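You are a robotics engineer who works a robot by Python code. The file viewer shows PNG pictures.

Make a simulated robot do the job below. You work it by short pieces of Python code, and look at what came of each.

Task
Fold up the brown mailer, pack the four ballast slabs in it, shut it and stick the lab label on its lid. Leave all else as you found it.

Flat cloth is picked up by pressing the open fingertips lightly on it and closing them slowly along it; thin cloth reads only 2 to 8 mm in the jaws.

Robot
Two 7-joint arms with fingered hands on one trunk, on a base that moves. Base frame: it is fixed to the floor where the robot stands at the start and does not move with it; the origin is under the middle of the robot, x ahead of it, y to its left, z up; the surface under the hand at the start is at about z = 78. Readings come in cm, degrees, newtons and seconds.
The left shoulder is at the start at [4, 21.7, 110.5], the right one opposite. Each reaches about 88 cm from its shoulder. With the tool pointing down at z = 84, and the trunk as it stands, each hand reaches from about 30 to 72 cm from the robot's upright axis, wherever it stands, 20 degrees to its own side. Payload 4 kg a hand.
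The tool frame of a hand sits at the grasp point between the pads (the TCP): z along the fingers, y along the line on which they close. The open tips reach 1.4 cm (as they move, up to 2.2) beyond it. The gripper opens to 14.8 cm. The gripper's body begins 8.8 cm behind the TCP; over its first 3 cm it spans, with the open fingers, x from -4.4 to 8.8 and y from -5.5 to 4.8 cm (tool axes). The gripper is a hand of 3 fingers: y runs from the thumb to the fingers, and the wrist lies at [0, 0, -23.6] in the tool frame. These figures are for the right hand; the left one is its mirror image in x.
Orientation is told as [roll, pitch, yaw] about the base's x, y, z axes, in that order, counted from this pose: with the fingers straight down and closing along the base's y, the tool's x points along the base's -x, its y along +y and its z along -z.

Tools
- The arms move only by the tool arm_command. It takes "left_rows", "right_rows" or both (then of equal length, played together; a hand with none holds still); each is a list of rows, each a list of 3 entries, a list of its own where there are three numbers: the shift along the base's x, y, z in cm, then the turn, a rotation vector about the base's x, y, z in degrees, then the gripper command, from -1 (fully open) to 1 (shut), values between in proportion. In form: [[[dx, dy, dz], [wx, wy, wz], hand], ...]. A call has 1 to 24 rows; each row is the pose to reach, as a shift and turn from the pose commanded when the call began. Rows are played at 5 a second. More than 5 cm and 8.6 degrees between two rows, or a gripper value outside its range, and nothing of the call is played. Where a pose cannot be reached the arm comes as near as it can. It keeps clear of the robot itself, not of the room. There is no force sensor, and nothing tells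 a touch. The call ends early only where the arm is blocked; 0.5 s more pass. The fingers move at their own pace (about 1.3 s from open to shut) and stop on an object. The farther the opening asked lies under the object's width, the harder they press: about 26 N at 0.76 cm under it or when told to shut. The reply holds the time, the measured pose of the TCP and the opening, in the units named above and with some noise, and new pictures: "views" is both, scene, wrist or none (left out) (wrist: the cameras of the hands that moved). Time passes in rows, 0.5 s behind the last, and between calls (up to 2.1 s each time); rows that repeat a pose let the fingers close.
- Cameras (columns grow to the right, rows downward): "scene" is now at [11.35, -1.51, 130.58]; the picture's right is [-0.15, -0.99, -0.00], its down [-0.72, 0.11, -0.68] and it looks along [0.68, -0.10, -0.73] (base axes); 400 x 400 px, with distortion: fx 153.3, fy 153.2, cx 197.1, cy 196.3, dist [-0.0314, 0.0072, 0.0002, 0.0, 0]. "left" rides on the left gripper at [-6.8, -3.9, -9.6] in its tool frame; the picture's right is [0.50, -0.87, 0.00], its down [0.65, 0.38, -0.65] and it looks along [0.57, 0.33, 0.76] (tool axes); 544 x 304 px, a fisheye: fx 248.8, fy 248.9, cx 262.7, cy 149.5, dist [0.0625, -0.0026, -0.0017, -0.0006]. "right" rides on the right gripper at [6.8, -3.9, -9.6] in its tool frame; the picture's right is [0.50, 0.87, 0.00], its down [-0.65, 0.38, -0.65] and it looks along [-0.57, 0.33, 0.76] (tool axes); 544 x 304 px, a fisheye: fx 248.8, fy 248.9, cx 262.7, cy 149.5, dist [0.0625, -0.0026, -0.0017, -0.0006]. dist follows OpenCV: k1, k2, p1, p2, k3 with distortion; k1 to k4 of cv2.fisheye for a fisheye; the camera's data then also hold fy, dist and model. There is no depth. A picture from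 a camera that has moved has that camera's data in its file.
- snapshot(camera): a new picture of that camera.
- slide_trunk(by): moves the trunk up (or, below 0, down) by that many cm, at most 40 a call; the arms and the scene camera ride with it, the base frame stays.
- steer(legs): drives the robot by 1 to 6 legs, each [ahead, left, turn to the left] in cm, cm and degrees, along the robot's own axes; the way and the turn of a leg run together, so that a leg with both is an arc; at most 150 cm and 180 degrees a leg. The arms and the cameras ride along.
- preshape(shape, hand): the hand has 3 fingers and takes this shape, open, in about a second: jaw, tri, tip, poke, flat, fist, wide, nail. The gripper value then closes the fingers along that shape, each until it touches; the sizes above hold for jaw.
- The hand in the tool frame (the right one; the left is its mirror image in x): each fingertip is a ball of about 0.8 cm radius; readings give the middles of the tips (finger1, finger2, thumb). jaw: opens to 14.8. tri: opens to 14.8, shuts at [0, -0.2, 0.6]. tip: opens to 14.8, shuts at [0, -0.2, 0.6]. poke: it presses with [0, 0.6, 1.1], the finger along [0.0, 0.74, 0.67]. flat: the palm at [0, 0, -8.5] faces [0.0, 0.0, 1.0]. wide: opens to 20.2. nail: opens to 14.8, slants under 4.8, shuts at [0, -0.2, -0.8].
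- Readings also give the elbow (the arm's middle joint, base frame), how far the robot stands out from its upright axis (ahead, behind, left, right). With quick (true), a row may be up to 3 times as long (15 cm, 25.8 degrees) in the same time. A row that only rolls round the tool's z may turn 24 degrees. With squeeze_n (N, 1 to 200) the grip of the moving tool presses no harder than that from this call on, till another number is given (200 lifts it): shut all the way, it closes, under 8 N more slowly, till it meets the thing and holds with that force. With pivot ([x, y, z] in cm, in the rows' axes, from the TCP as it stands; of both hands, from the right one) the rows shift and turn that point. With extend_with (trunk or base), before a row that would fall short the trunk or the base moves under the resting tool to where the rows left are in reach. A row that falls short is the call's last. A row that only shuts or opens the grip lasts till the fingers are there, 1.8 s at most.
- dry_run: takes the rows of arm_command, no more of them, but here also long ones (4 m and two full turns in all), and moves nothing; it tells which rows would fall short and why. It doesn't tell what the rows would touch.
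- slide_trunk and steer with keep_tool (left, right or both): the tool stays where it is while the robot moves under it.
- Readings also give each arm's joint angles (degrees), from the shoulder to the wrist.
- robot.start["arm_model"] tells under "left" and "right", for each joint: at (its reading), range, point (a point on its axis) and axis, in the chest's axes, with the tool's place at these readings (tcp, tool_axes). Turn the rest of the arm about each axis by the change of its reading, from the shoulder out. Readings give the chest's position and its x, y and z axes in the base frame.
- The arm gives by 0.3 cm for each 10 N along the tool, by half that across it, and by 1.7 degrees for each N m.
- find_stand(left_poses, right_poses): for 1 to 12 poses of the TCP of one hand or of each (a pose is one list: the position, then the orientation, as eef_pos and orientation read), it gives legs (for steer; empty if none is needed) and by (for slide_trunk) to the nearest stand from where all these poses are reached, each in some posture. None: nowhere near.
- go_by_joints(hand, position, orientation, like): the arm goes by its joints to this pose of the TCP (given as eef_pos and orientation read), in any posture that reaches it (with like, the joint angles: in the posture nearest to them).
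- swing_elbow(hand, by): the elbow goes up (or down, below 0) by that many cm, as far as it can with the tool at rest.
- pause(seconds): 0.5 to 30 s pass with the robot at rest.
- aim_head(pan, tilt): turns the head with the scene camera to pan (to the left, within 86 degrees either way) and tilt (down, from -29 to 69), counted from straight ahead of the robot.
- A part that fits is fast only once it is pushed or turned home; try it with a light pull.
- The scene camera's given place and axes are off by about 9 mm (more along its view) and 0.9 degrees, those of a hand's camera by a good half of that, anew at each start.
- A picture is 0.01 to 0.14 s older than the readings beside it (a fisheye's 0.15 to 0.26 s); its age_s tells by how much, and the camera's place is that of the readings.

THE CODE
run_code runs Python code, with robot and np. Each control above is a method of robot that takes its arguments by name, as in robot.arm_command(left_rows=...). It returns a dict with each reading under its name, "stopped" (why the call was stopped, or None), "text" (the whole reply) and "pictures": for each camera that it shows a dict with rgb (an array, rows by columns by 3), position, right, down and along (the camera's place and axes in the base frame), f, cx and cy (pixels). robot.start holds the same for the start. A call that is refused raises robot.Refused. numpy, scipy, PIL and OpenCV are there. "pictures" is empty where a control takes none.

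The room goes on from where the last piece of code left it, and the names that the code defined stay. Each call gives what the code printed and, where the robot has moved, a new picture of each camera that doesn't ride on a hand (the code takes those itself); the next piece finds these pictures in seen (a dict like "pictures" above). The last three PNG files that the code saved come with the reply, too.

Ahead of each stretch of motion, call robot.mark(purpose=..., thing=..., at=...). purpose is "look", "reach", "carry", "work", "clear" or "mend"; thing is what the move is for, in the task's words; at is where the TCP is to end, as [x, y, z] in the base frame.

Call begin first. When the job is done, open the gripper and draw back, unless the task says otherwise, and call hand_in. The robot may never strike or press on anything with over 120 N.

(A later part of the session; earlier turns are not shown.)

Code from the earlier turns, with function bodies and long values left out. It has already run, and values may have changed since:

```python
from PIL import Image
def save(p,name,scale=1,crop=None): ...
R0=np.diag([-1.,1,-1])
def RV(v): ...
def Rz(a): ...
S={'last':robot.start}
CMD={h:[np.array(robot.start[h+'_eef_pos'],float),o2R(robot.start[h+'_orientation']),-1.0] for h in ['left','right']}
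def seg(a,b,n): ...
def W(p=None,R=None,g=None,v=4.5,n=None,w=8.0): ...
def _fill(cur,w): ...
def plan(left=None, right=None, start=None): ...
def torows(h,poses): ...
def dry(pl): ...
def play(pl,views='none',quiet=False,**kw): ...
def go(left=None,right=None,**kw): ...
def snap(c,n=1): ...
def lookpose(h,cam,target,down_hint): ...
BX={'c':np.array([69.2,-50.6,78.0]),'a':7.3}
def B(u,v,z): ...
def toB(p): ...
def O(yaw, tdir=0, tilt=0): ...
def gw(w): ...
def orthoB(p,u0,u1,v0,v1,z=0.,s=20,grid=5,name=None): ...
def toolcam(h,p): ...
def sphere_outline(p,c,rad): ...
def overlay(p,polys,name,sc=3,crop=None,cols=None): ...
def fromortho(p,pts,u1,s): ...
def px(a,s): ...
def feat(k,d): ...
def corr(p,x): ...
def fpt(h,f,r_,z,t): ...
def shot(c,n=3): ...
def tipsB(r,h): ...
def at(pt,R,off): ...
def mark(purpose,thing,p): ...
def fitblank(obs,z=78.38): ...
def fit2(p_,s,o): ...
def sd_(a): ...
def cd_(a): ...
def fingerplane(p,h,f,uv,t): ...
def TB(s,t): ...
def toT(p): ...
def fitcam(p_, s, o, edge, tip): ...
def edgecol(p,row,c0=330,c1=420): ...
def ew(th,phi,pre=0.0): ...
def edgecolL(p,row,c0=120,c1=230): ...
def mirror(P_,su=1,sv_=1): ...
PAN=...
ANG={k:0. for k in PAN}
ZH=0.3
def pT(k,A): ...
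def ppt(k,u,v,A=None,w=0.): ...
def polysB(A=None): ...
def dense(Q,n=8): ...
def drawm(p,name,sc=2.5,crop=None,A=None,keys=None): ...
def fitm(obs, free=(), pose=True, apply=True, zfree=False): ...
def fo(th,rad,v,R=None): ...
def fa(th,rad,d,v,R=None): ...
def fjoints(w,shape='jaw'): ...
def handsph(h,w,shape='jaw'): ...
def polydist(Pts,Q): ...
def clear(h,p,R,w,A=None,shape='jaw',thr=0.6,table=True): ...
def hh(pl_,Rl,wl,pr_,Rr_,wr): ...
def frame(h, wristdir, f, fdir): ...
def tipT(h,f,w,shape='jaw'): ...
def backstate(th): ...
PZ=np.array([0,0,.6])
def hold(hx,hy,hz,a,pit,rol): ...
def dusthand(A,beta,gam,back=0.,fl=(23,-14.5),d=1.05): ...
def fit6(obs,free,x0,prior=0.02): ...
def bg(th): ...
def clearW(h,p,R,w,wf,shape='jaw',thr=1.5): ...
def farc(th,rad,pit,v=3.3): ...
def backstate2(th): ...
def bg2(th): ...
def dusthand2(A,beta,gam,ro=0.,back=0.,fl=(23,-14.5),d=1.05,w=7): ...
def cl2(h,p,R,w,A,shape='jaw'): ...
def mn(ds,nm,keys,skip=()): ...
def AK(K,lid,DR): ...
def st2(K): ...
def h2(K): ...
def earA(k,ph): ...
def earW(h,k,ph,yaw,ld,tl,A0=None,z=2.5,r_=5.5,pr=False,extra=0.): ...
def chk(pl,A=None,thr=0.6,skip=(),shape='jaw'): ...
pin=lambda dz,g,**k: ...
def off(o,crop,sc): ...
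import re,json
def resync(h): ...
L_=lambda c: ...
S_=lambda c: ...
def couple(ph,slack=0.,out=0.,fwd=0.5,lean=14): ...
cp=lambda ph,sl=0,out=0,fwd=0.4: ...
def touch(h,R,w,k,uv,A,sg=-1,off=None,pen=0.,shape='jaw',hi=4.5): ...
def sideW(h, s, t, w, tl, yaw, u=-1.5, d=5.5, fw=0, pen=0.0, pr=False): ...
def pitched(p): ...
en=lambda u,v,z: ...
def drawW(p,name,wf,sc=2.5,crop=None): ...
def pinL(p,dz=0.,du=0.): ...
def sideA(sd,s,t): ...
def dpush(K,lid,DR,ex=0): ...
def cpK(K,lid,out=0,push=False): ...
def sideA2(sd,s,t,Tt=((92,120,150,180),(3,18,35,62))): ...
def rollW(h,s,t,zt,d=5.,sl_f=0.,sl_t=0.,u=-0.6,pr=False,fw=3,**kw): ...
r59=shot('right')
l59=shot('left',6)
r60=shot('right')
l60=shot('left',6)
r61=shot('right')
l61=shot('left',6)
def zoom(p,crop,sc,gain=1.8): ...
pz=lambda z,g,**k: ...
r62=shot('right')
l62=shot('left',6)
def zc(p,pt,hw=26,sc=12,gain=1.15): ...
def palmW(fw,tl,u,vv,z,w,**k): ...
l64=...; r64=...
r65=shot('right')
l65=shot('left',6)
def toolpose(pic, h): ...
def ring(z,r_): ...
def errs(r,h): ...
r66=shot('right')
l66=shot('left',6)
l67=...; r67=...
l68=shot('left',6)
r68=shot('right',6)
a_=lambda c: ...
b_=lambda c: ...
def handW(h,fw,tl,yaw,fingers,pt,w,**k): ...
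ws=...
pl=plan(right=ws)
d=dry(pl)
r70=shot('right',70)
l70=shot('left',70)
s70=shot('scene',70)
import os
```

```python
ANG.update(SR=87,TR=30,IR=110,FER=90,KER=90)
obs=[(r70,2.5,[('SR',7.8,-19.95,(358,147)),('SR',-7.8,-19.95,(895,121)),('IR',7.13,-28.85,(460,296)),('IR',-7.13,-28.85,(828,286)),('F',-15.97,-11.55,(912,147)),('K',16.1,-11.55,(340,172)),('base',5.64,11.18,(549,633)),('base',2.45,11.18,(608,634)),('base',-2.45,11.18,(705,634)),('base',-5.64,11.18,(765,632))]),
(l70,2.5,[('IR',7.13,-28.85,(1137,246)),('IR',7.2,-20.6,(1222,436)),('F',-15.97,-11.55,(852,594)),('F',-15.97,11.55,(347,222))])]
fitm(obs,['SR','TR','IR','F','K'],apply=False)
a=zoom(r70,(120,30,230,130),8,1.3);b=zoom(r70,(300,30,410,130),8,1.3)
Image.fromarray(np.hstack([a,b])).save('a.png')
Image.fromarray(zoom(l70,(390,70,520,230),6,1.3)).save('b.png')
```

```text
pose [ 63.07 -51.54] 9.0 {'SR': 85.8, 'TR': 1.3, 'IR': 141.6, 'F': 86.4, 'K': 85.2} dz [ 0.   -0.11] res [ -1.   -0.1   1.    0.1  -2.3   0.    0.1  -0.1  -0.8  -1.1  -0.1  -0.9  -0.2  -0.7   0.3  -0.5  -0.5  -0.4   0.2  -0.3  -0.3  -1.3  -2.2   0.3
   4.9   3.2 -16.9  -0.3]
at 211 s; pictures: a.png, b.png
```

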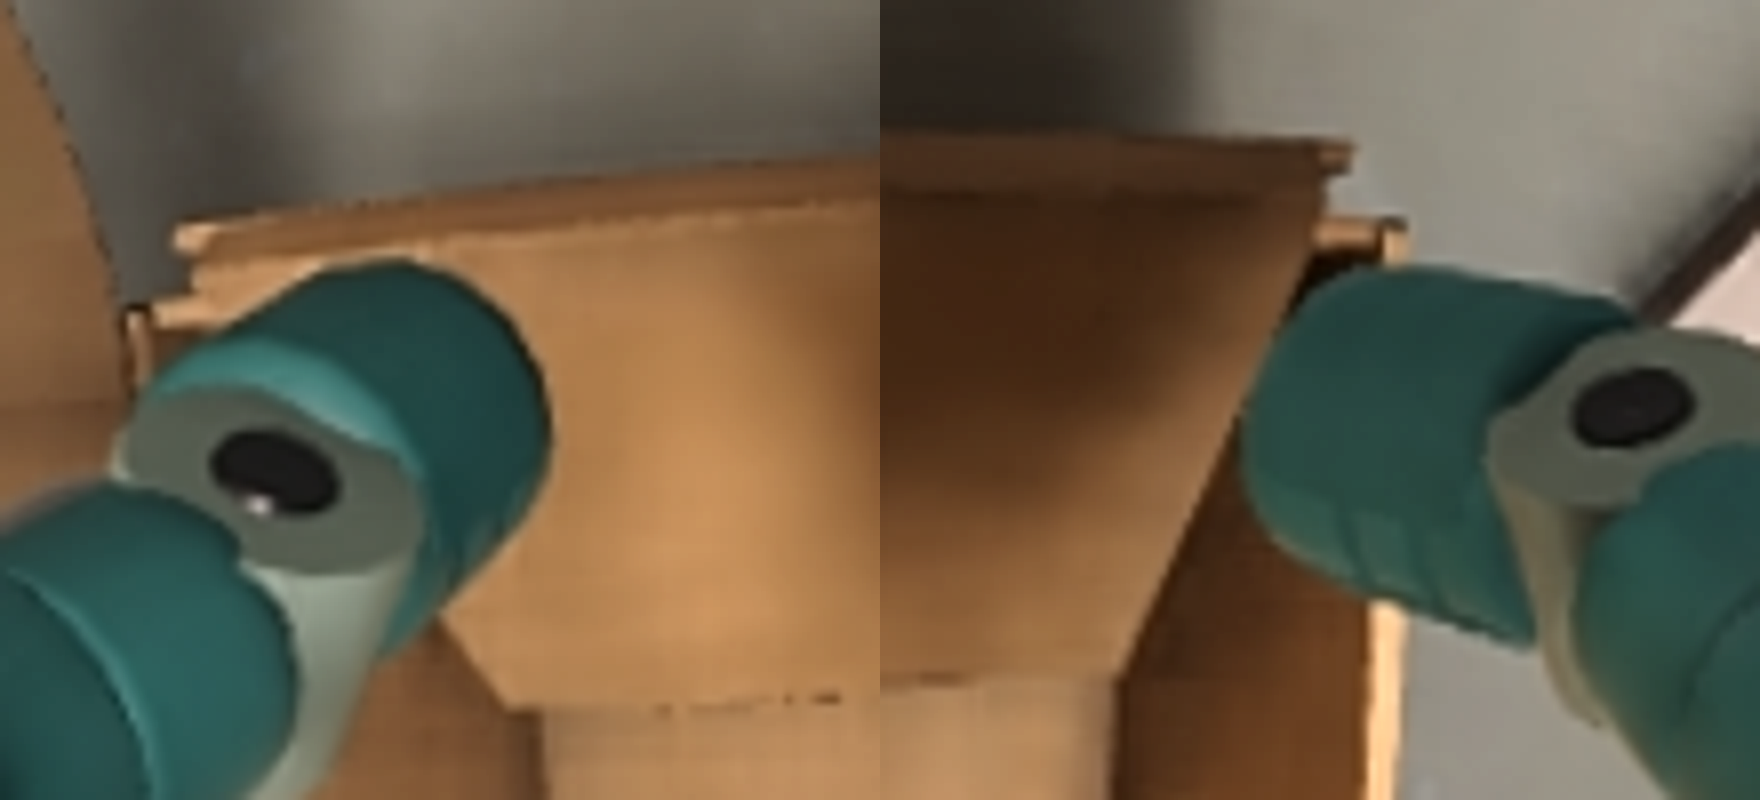

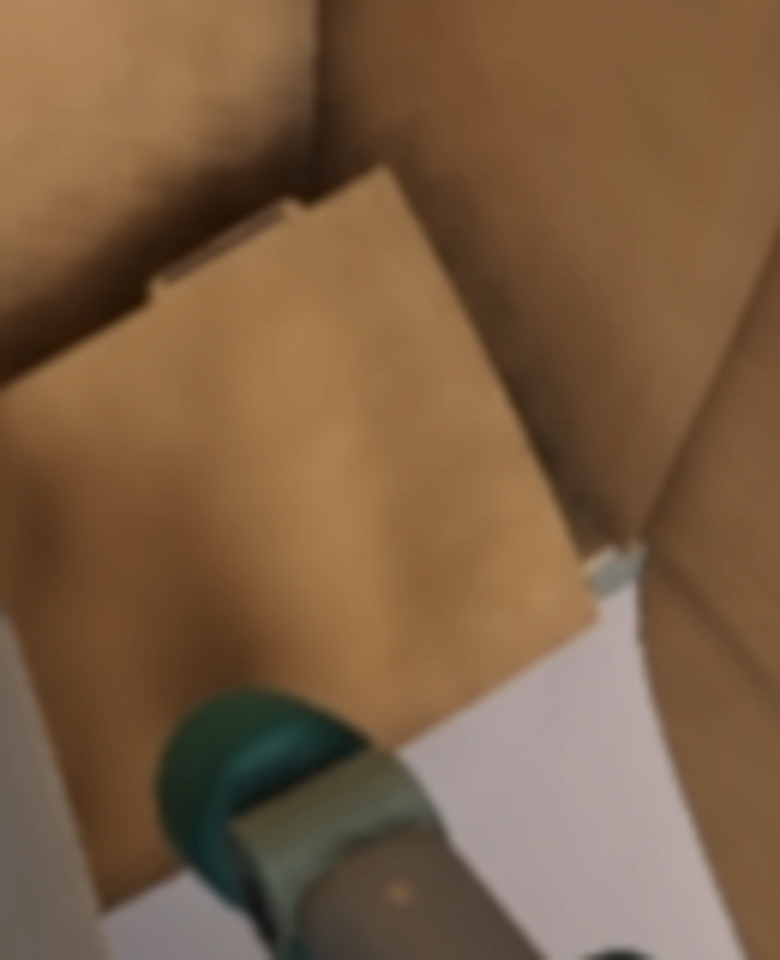

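```python
obs[1]=(l70,2.5,[('IR',7.13,-28.85,(1137,246)),('IR',7.2,-20.6,(1222,436))])
obs[0][2].append(('IR',7.2,-20.6,((120+190/8)*2.5,(30+292/8)*2.5)))
obs[0][2].append(('IR',-7.2,-20.6,((300+(1322-880)/8)*2.5,(30+195/8)*2.5)))
obs[0][2][0]=('SR',7.8,-19.95,((120+178/8)*2.5,(30+236/8)*2.5));obs[0][2][1]=('SR',-7.8,-19.95,((300+(1355-880)/8)*2.5,(30+155/8)*2.5))
obs[0][2][4]=('F',-15.97,-11.55,((300+(1396-880)/8)*2.5,(30+226/8)*2.5));obs[0][2][5]=('K',16.1,-11.55,((120+134/8)*2.5,(30+312/8)*2.5))
fitm(obs,['SR','TR','IR','F','K'],apply=False)
print(toB(r70['position']),toB(l70['position']))
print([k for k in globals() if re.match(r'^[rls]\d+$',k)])
```

```text
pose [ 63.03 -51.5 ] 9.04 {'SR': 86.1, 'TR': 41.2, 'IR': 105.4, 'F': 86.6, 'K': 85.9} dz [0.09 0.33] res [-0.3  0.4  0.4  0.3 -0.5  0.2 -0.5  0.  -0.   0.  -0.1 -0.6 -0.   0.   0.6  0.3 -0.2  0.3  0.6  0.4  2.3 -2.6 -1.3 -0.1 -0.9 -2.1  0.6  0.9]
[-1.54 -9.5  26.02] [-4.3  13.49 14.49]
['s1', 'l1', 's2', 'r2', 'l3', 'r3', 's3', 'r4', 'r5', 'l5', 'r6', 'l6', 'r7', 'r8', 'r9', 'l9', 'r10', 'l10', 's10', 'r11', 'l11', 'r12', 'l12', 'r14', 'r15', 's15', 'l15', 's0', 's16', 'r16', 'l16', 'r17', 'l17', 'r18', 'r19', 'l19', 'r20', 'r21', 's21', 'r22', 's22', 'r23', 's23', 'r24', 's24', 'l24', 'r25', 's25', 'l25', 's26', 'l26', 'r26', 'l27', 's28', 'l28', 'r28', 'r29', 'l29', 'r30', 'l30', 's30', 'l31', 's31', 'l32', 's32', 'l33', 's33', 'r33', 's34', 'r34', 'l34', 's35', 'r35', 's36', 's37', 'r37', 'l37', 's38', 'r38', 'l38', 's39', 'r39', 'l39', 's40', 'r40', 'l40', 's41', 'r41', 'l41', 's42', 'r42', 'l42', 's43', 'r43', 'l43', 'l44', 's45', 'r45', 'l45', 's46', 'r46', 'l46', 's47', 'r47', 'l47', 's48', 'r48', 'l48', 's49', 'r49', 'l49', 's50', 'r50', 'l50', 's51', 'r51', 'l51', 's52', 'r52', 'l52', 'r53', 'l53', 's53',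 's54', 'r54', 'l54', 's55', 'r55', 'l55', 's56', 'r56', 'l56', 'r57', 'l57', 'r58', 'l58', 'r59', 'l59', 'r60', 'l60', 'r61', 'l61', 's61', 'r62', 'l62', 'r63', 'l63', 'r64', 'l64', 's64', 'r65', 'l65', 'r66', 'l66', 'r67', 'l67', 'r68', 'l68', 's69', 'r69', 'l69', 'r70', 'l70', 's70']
at 211 s; pictures: none, as the robot has not moved
```

```python
fitm(obs,['SR','TR','IR','F','K'],apply=True)
def mont(ps,name,sc=1.6,cols=2):
    ims=[np.array(Image.fromarray(p['rgb']).resize((int(p['rgb'].shape[1]*sc),int(p['rgb'].shape[0]*sc)),Image.LANCZOS)) for p in ps]
    rows=[np.hstack(ims[i:i+cols]) for i in range(0,len(ims),cols)];Image.fromarray(np.vstack(rows)).save(name)
mont([r64,l64,r65,l65],'a.png');mont([r66,l66,r67,l67,r68,l68],'b.png')
```

```text
pose [ 63.03 -51.5 ] 9.04 {'SR': 86.1, 'TR': 41.2, 'IR': 105.4, 'F': 86.6, 'K': 85.9} dz [0.09 0.33] res [-0.3  0.4  0.4  0.3 -0.5  0.2 -0.5  0.  -0.   0.  -0.1 -0.6 -0.   0.   0.6  0.3 -0.2  0.3  0.6  0.4  2.3 -2.6 -1.3 -0.1 -0.9 -2.1  0.6  0.9]
at 211 s; pictures: a.png, b.png
```

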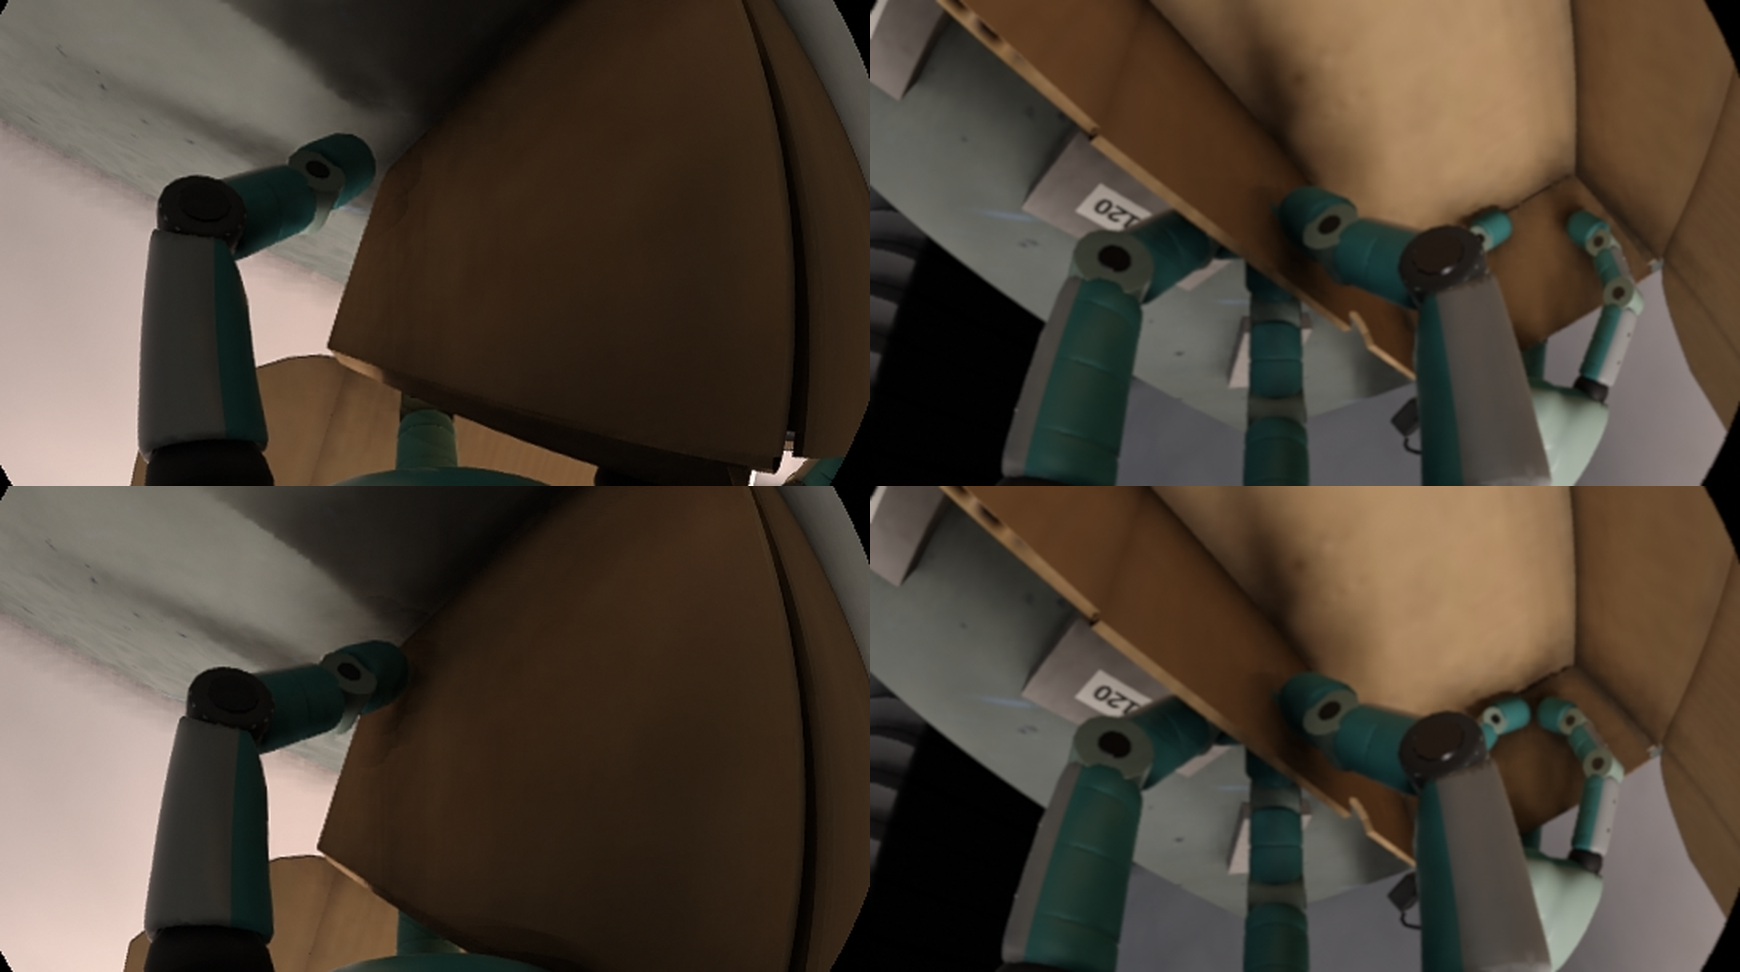

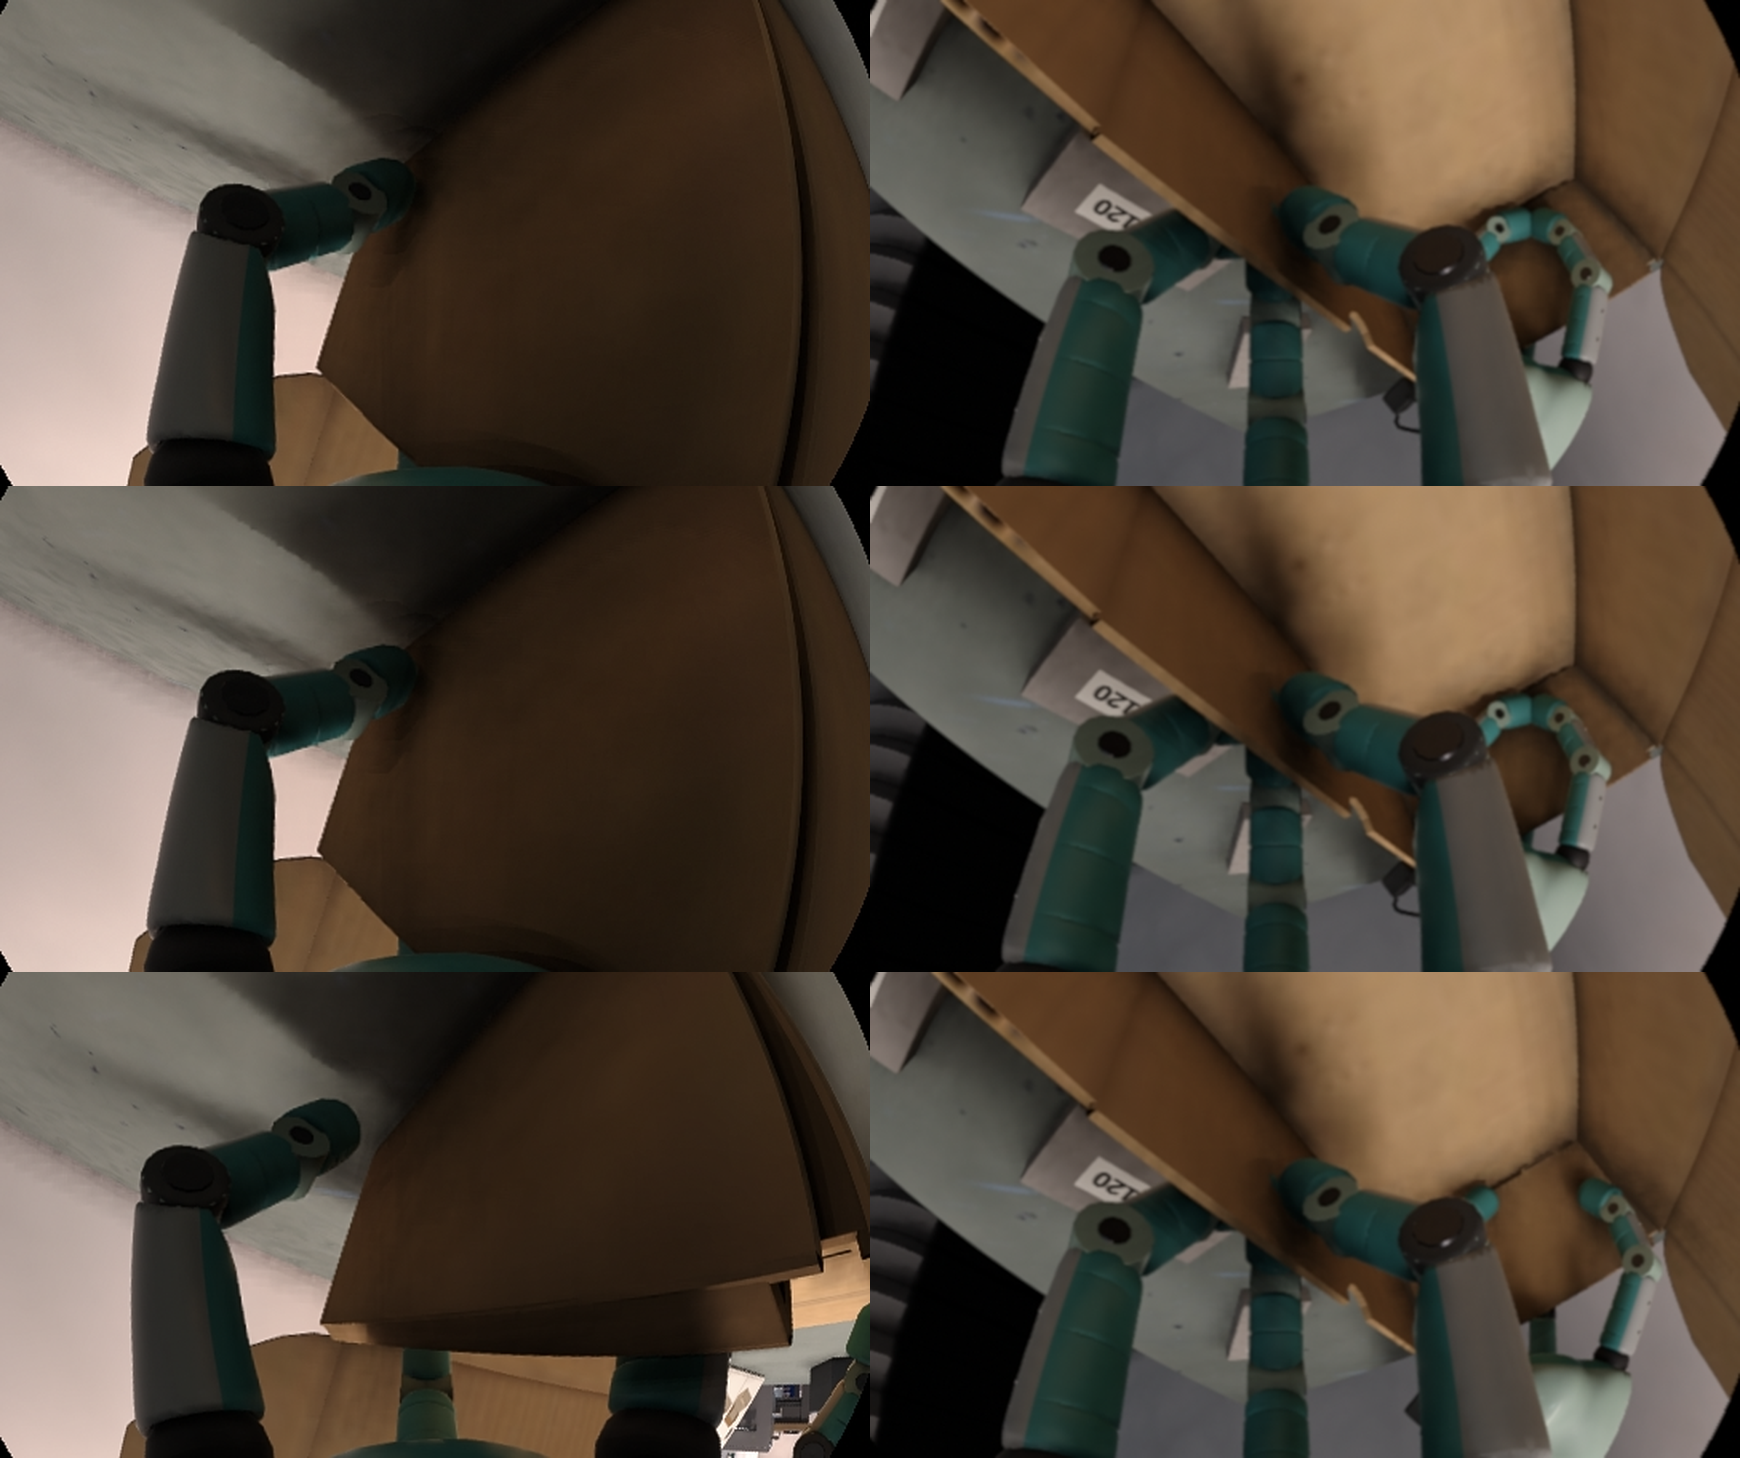

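```python
cr=(370,95,510,215)
ims=[zoom(p,cr,6,1.9) for p in (l64,l65,l66,l67)]
Image.fromarray(np.vstack([np.hstack(ims[:2]),np.hstack(ims[2:])])).save('a.png')
mont([r59,l59,r60,l60,r61,l61,r62,l62],'b.png',1.5)
```

```text
at 211 s; pictures: a.png, b.png
```

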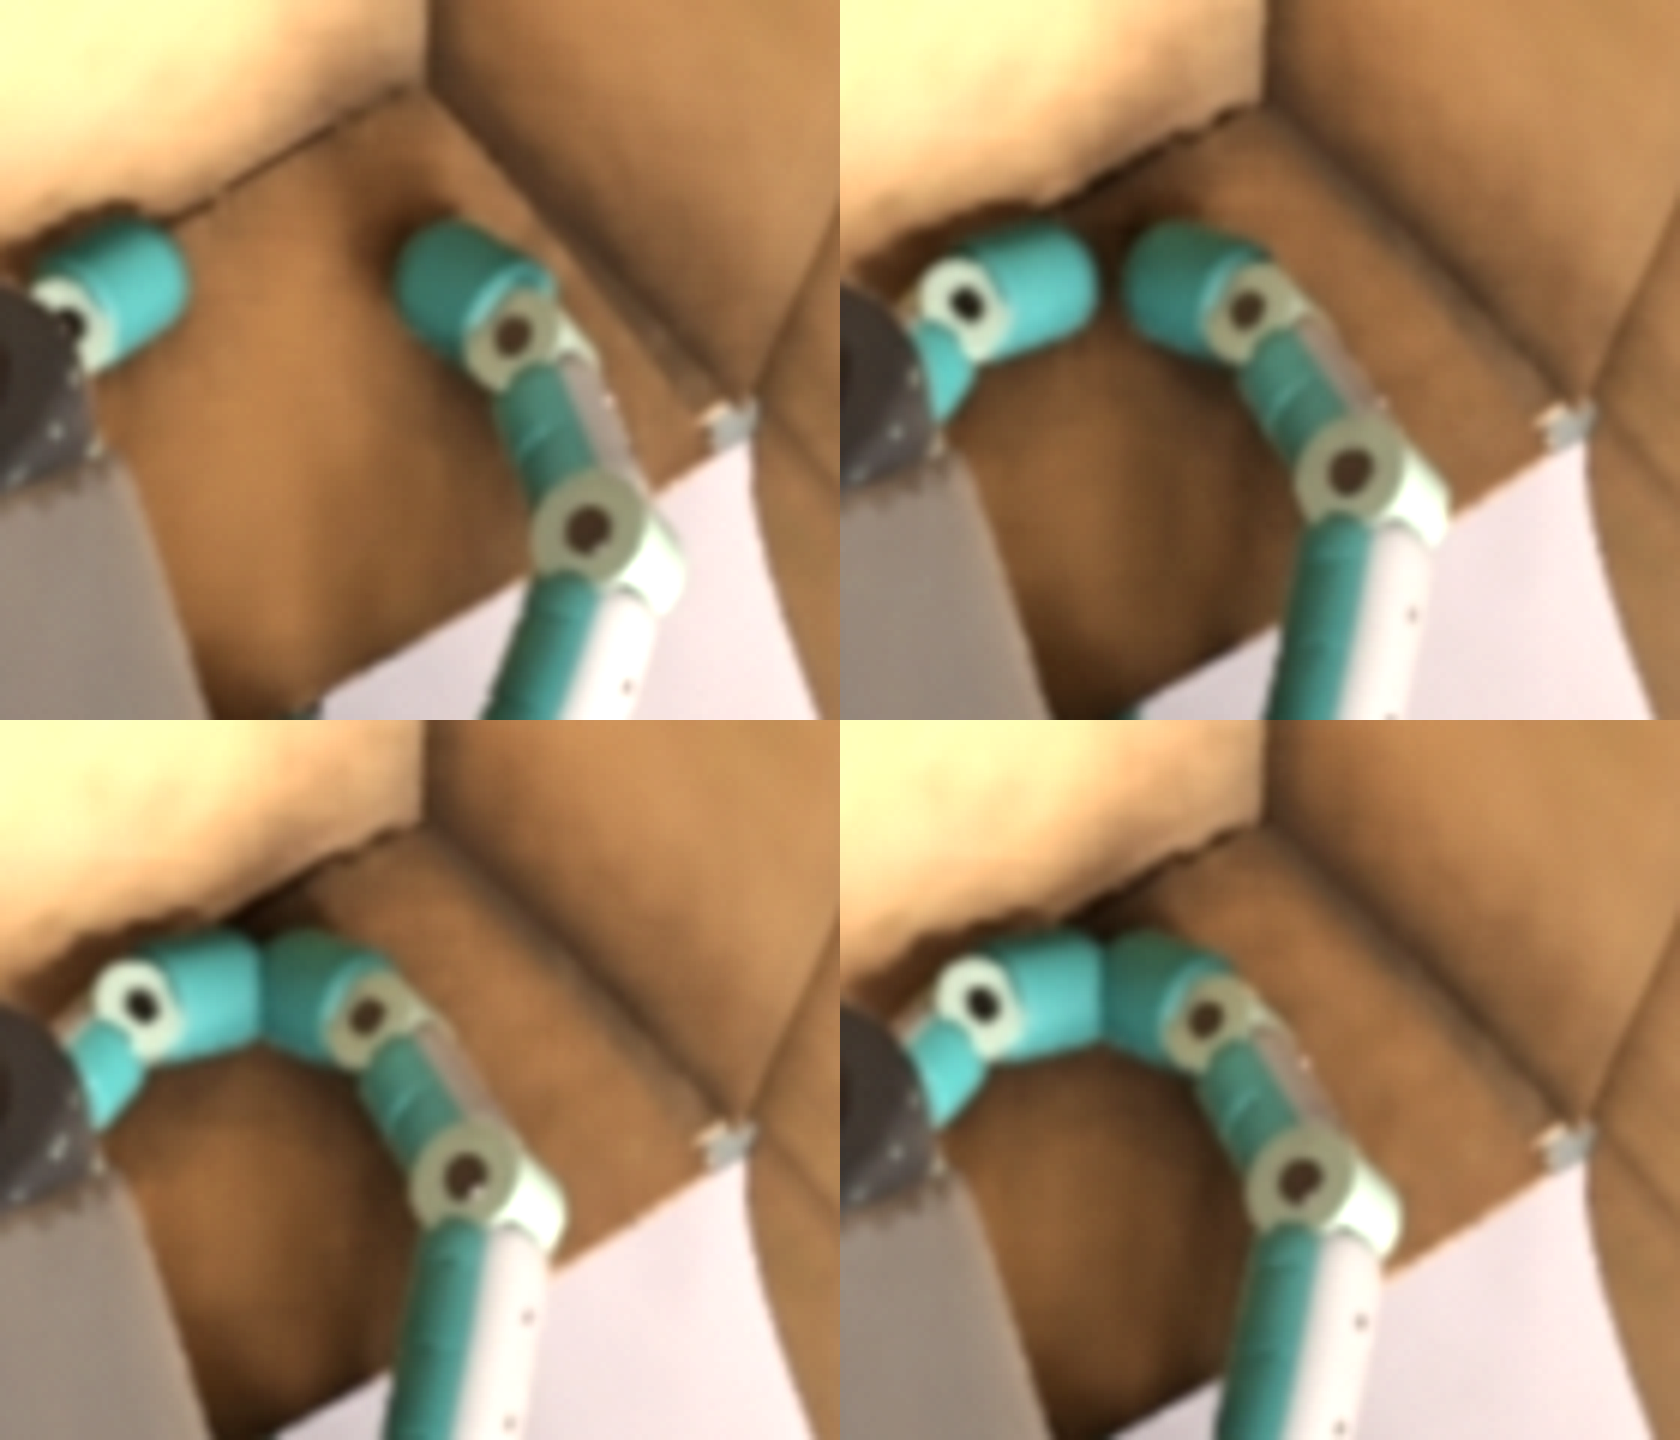

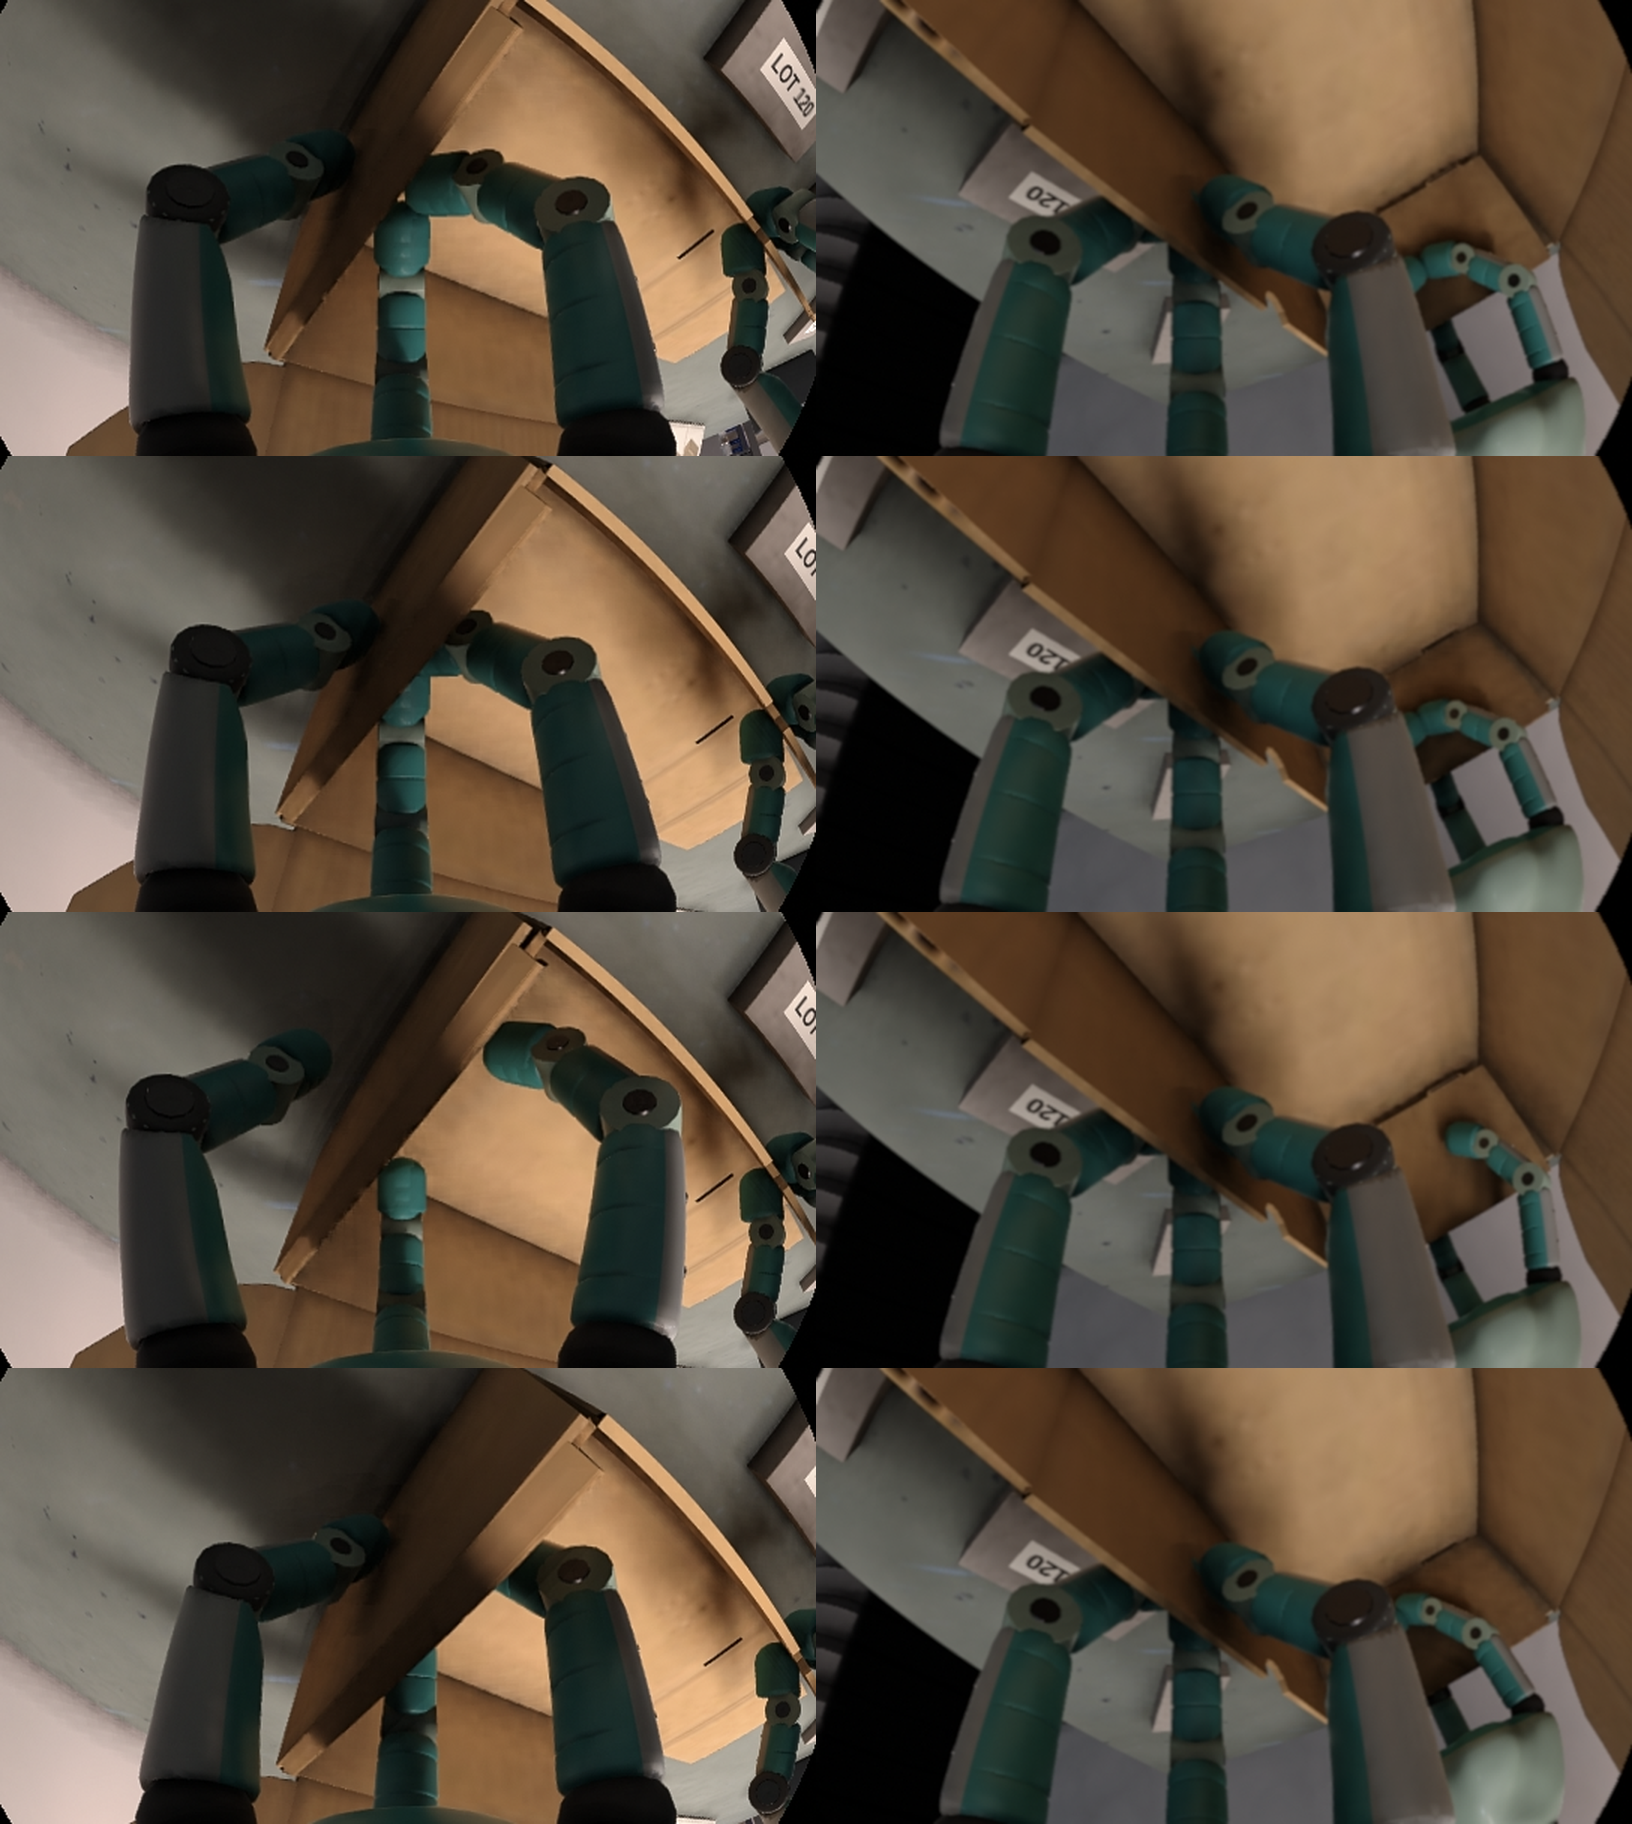

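```python
for k in [k for k in globals() if re.match(r'^[rl]\d+$',k)]:
    p=globals()[k]
    if isinstance(p,dict) and 'position' in p: print(k,np.round(toB(p['position'])),end='; ')
Image.fromarray(zoom(r70,(190,230,330,304),10,1.1)).save('a.png')
```

```text
l1 [-1. 75. 40.]; r2 [-5. -5. 30.]; l3 [11. 19. 19.]; r3 [-12. -14.  20.]; r4 [-13. -13.  10.]; r5 [-11. -13.  10.]; l5 [16. 16.  8.]; r6 [-11. -13.  12.]; l6 [16. 17.  8.]; r7 [-12. -13.  10.]; r8 [-10. -13.  10.]; r9 [-10. -13.  11.]; l9 [16. 16.  8.]; r10 [ -8. -13.  16.]; l10 [16. 16.  8.]; r11 [-10. -14.  10.]; l11 [14.  6.  7.]; r12 [-13. -14.  11.]; l12 [15.  6.  6.]; r14 [-10. -14.  12.]; r15 [ -7. -14.  14.]; l15 [15.  6.  6.]; r16 [-15. -24.  11.]; l16 [ 8. -3.  7.]; r17 [-11. -18.  12.]; l17 [14.  3.  7.]; r18 [-10. -23.  13.]; r19 [-13. -29.  18.]; l19 [-1.  6.  6.]; r20 [-12. -30.  10.]; r21 [-10. -23.  10.]; r22 [ -5. -23.  15.]; r23 [-10. -23.  12.]; r24 [ -2. -19.  16.]; l24 [15.  8.  7.]; r25 [ -3. -18.  16.]; l25 [15.  8.  6.]; l26 [ 4. 11. 19.]; r26 [ -3. -36.  18.]; l27 [-3.  1. 15.]; l28 [-1. 13. 25.]; r28 [ 12. -35.  13.]; r29 [ 18. -28.   9.]; l29 [-1. 13. 25.]; r30 [ 17. -28.   8.]; l30 [-7. 12. 15.]; l31 [ 0. 12. 13.]; l32 [ 4. 11. 10.]; l33 [ 2. 12.  9.]; r33 [ 17. -28.   8.]; r34 [  9. -27.  19.]; l34 [ 2. 12.  9.]; r35 [ 13. -27.  17.]; r37 [ -6. -22.  22.]; l37 [ 2. 30.  4.]; r38 [-10. -19.  22.]; l38 [ 2. 30.  4.]; r39 [  9. -26.  23.]; l39 [ 2. 30.  4.]; r40 [ 14. -26.  13.]; l40 [-5. 14. 15.]; r41 [  1. -14.  16.]; l41 [-5. 14. 15.]; r42 [  9. -25.   9.]; l42 [-5. 14. 15.]; r43 [  5. -21.   8.]; l43 [-5. 14. 15.]; l44 [-5. 14. 15.]; r45 [ -7. -21.   9.]; l45 [-5. 14. 15.]; r46 [ -4. -12.  26.]; l46 [-5. 14. 15.]; r47 [ -3. -16.  26.]; l47 [-5. 14. 15.]; r48 [-16. -40.   8.]; l48 [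 0. 13. 18.]; r49 [-12. -34.   7.]; l49 [-5. 13. 15.]; r50 [ -9. -19.  20.]; l50 [-5. 13. 15.]; r51 [ -4. -15.  17.]; l51 [-5. 13. 15.]; r52 [ -2. -11.  19.]; l52 [-5. 13. 14.]; r53 [ -2. -10.  20.]; l53 [-5. 13. 15.]; r54 [  1. -26.  27.]; l54 [-4. 13. 15.]; r55 [ -6. -19.  25.]; l55 [-4. 13. 15.]; r56 [ -8. -25.  12.]; l56 [-4. 13. 15.]; r57 [ -8. -14.  17.]; l57 [-4. 13. 15.]; r58 [ -8. -14.  16.]; l58 [-4. 13. 15.]; r59 [ -8. -14.  16.]; l59 [-4. 13. 15.]; r60 [ -8. -14.  16.]; l60 [-4. 13. 14.]; r61 [ -8. -14.  16.]; l61 [-4. 13. 14.]; r62 [ -8. -14.  14.]; l62 [-4. 13. 15.]; r63 [ -8. -14.  14.]; l63 [-4. 13. 15.]; r64 [ -9. -15.   8.]; l64 [-4. 13. 15.]; r65 [ -9. -15.   7.]; l65 [-4. 13. 15.]; r66 [ -9. -15.   7.]; l66 [-4. 13. 15.]; r67 [ -9. -16.   7.]; l67 [-4. 13. 15.]; r68 [ -8. -15.  10.]; l68 [-4. 13. 15.]; r69 [ -2. -10.  26.]; l69 [-4. 13. 14.]; r70 [ -2. -10.  26.]; l70 [-4. 13. 14.];
at 211 s; pictures: a.png
```

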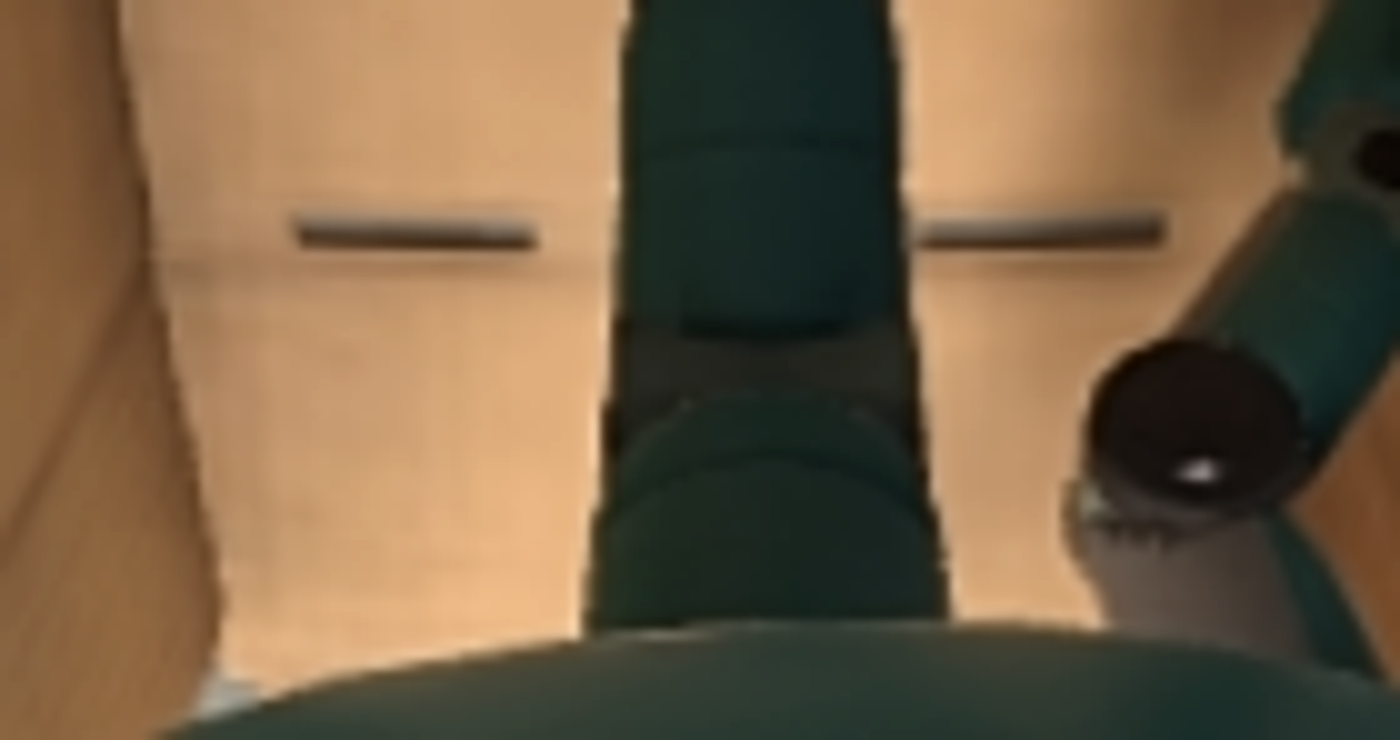

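```python
for sd,m in (('L',1),('R',-1)):
    PAN['S'+sd]=('base',(0,m*11.75),(m,0),[(-7.8,m*11.75),(-7.8,m*20.1),(7.8,m*20.1),(7.8,m*11.75)])
    PAN['T'+sd]=('S'+sd,(0,m*20.1),(m,0),[(-7.2,m*20.1),(-7.2,m*20.7),(7.2,m*20.7),(7.2,m*20.1)])
    PAN['I'+sd]=('T'+sd,(0,m*20.7),(m,0),[(-7.2,m*20.7),(-7.13,m*28.9),(7.13,m*28.9),(7.2,m*20.7)])
mp={-19.95:-20.1,-20.6:-20.7,-28.85:-28.9}
obs=[(p,s,[(k,u,mp.get(v,v),c) for k,u,v,c in o]) for p,s,o in obs]
fitm(obs,['SR','TR','IR','F','K'])
print(ppt('IR',0,-20.7),ppt('SR',0,-20.1),ppt('IR',0,-28.9),ZH)
rid=ppt('IR',0,-20.7)
def ridW(dz,dv=0.,u=-0.3,**k): return handW('right',3,-20,0,['f1','f2'],(u,rid[1]-0.1+dv,rid[2]+0.125+0.7+dz),0,**k)
pl=plan(right=[ridW(1.6,v=3),ridW(0.3,v=1.5)]);chk(pl,thr=1.0);d=dry(pl)
```

```text
pose [ 63.03 -51.5 ] 9.04 {'SR': 87.4, 'TR': 42.0, 'IR': 102.9, 'F': 86.6, 'K': 86.0} dz [0.11 0.39] res [-0.2  0.4  0.4  0.3 -0.5  0.1 -0.5  0.   0.  -0.1 -0.1 -0.7 -0.   0.1  0.6  0.4 -0.2  0.4  0.6  0.5  2.8 -2.7 -1.6 -0.2 -0.6 -1.8  0.4  0.7]
[  0.   -11.74   9.1 ] [  0.   -12.12   8.64] [ 0.   -6.73  2.61] 0.3
8  right [ -0.3 -12.   10.9] {'IR:f1tip': 0.2, 'TR:f1tip': 0.2, 'IR:f2tip': 0.3, 'TR:f2tip': 0.3, 'SR:f1tip': 0.7, 'SR:f2tip': 0.7, 'IR:f1L1': 0.8}
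9 rows; every row is in reach
right fingertips at the last pose, as now bent (base frame): [[60.0, -61.8, 87.6], [68.9, -60.5, 87.8], [65.4, -68.5, 90.4]]
at 211 s; pictures: scene
```

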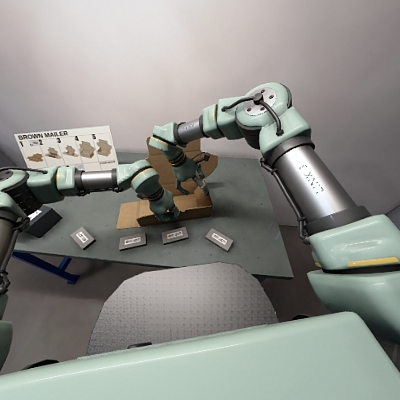

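```python
mark('mend','right side wall of the brown mailer',pl['right'][-1][0])
r=play(pl);errs(r,'right');print(np.round(tipsB(r,'right'),2))
r71=shot('right',3);l71=shot('left',3);save(r71,'a.png',2.5);drawm(r71,'b.png',2.5,keys=['SR','TR','IR','F','K'])
```

```text
t 213.4 stopped None
  left [ 54.45 -48.6   84.21] [-6.5, 14.1, 95.0] w 0.65 err [ 0.   -0.25  0.46] 0.4 ('J', [88.2, 27.4, -99.1, 107.2, -121.1, 78.0, 59.7], 'elb', [40.81, -17.26, 111.74])
  right [ 64.96 -63.43  89.09] [-19.7, -1.2, 8.2] w 0.02 err [ 0.38 -0.02  0.16] 2.0 ('J', [105.0, 9.2, -121.1, 75.9, -110.1, 99.8, 118.1], 'elb', [48.8, -77.67, 121.2])
err box [ 0.37 -0.08  0.16] rot [ 0.3  1.8 -0.8]
[[ -0.66 -11.8   10.23]
 [  0.82 -11.94  10.33]
 [  0.01 -12.98  10.85]]
at 213 s; pictures: scene, a.png, b.png
```

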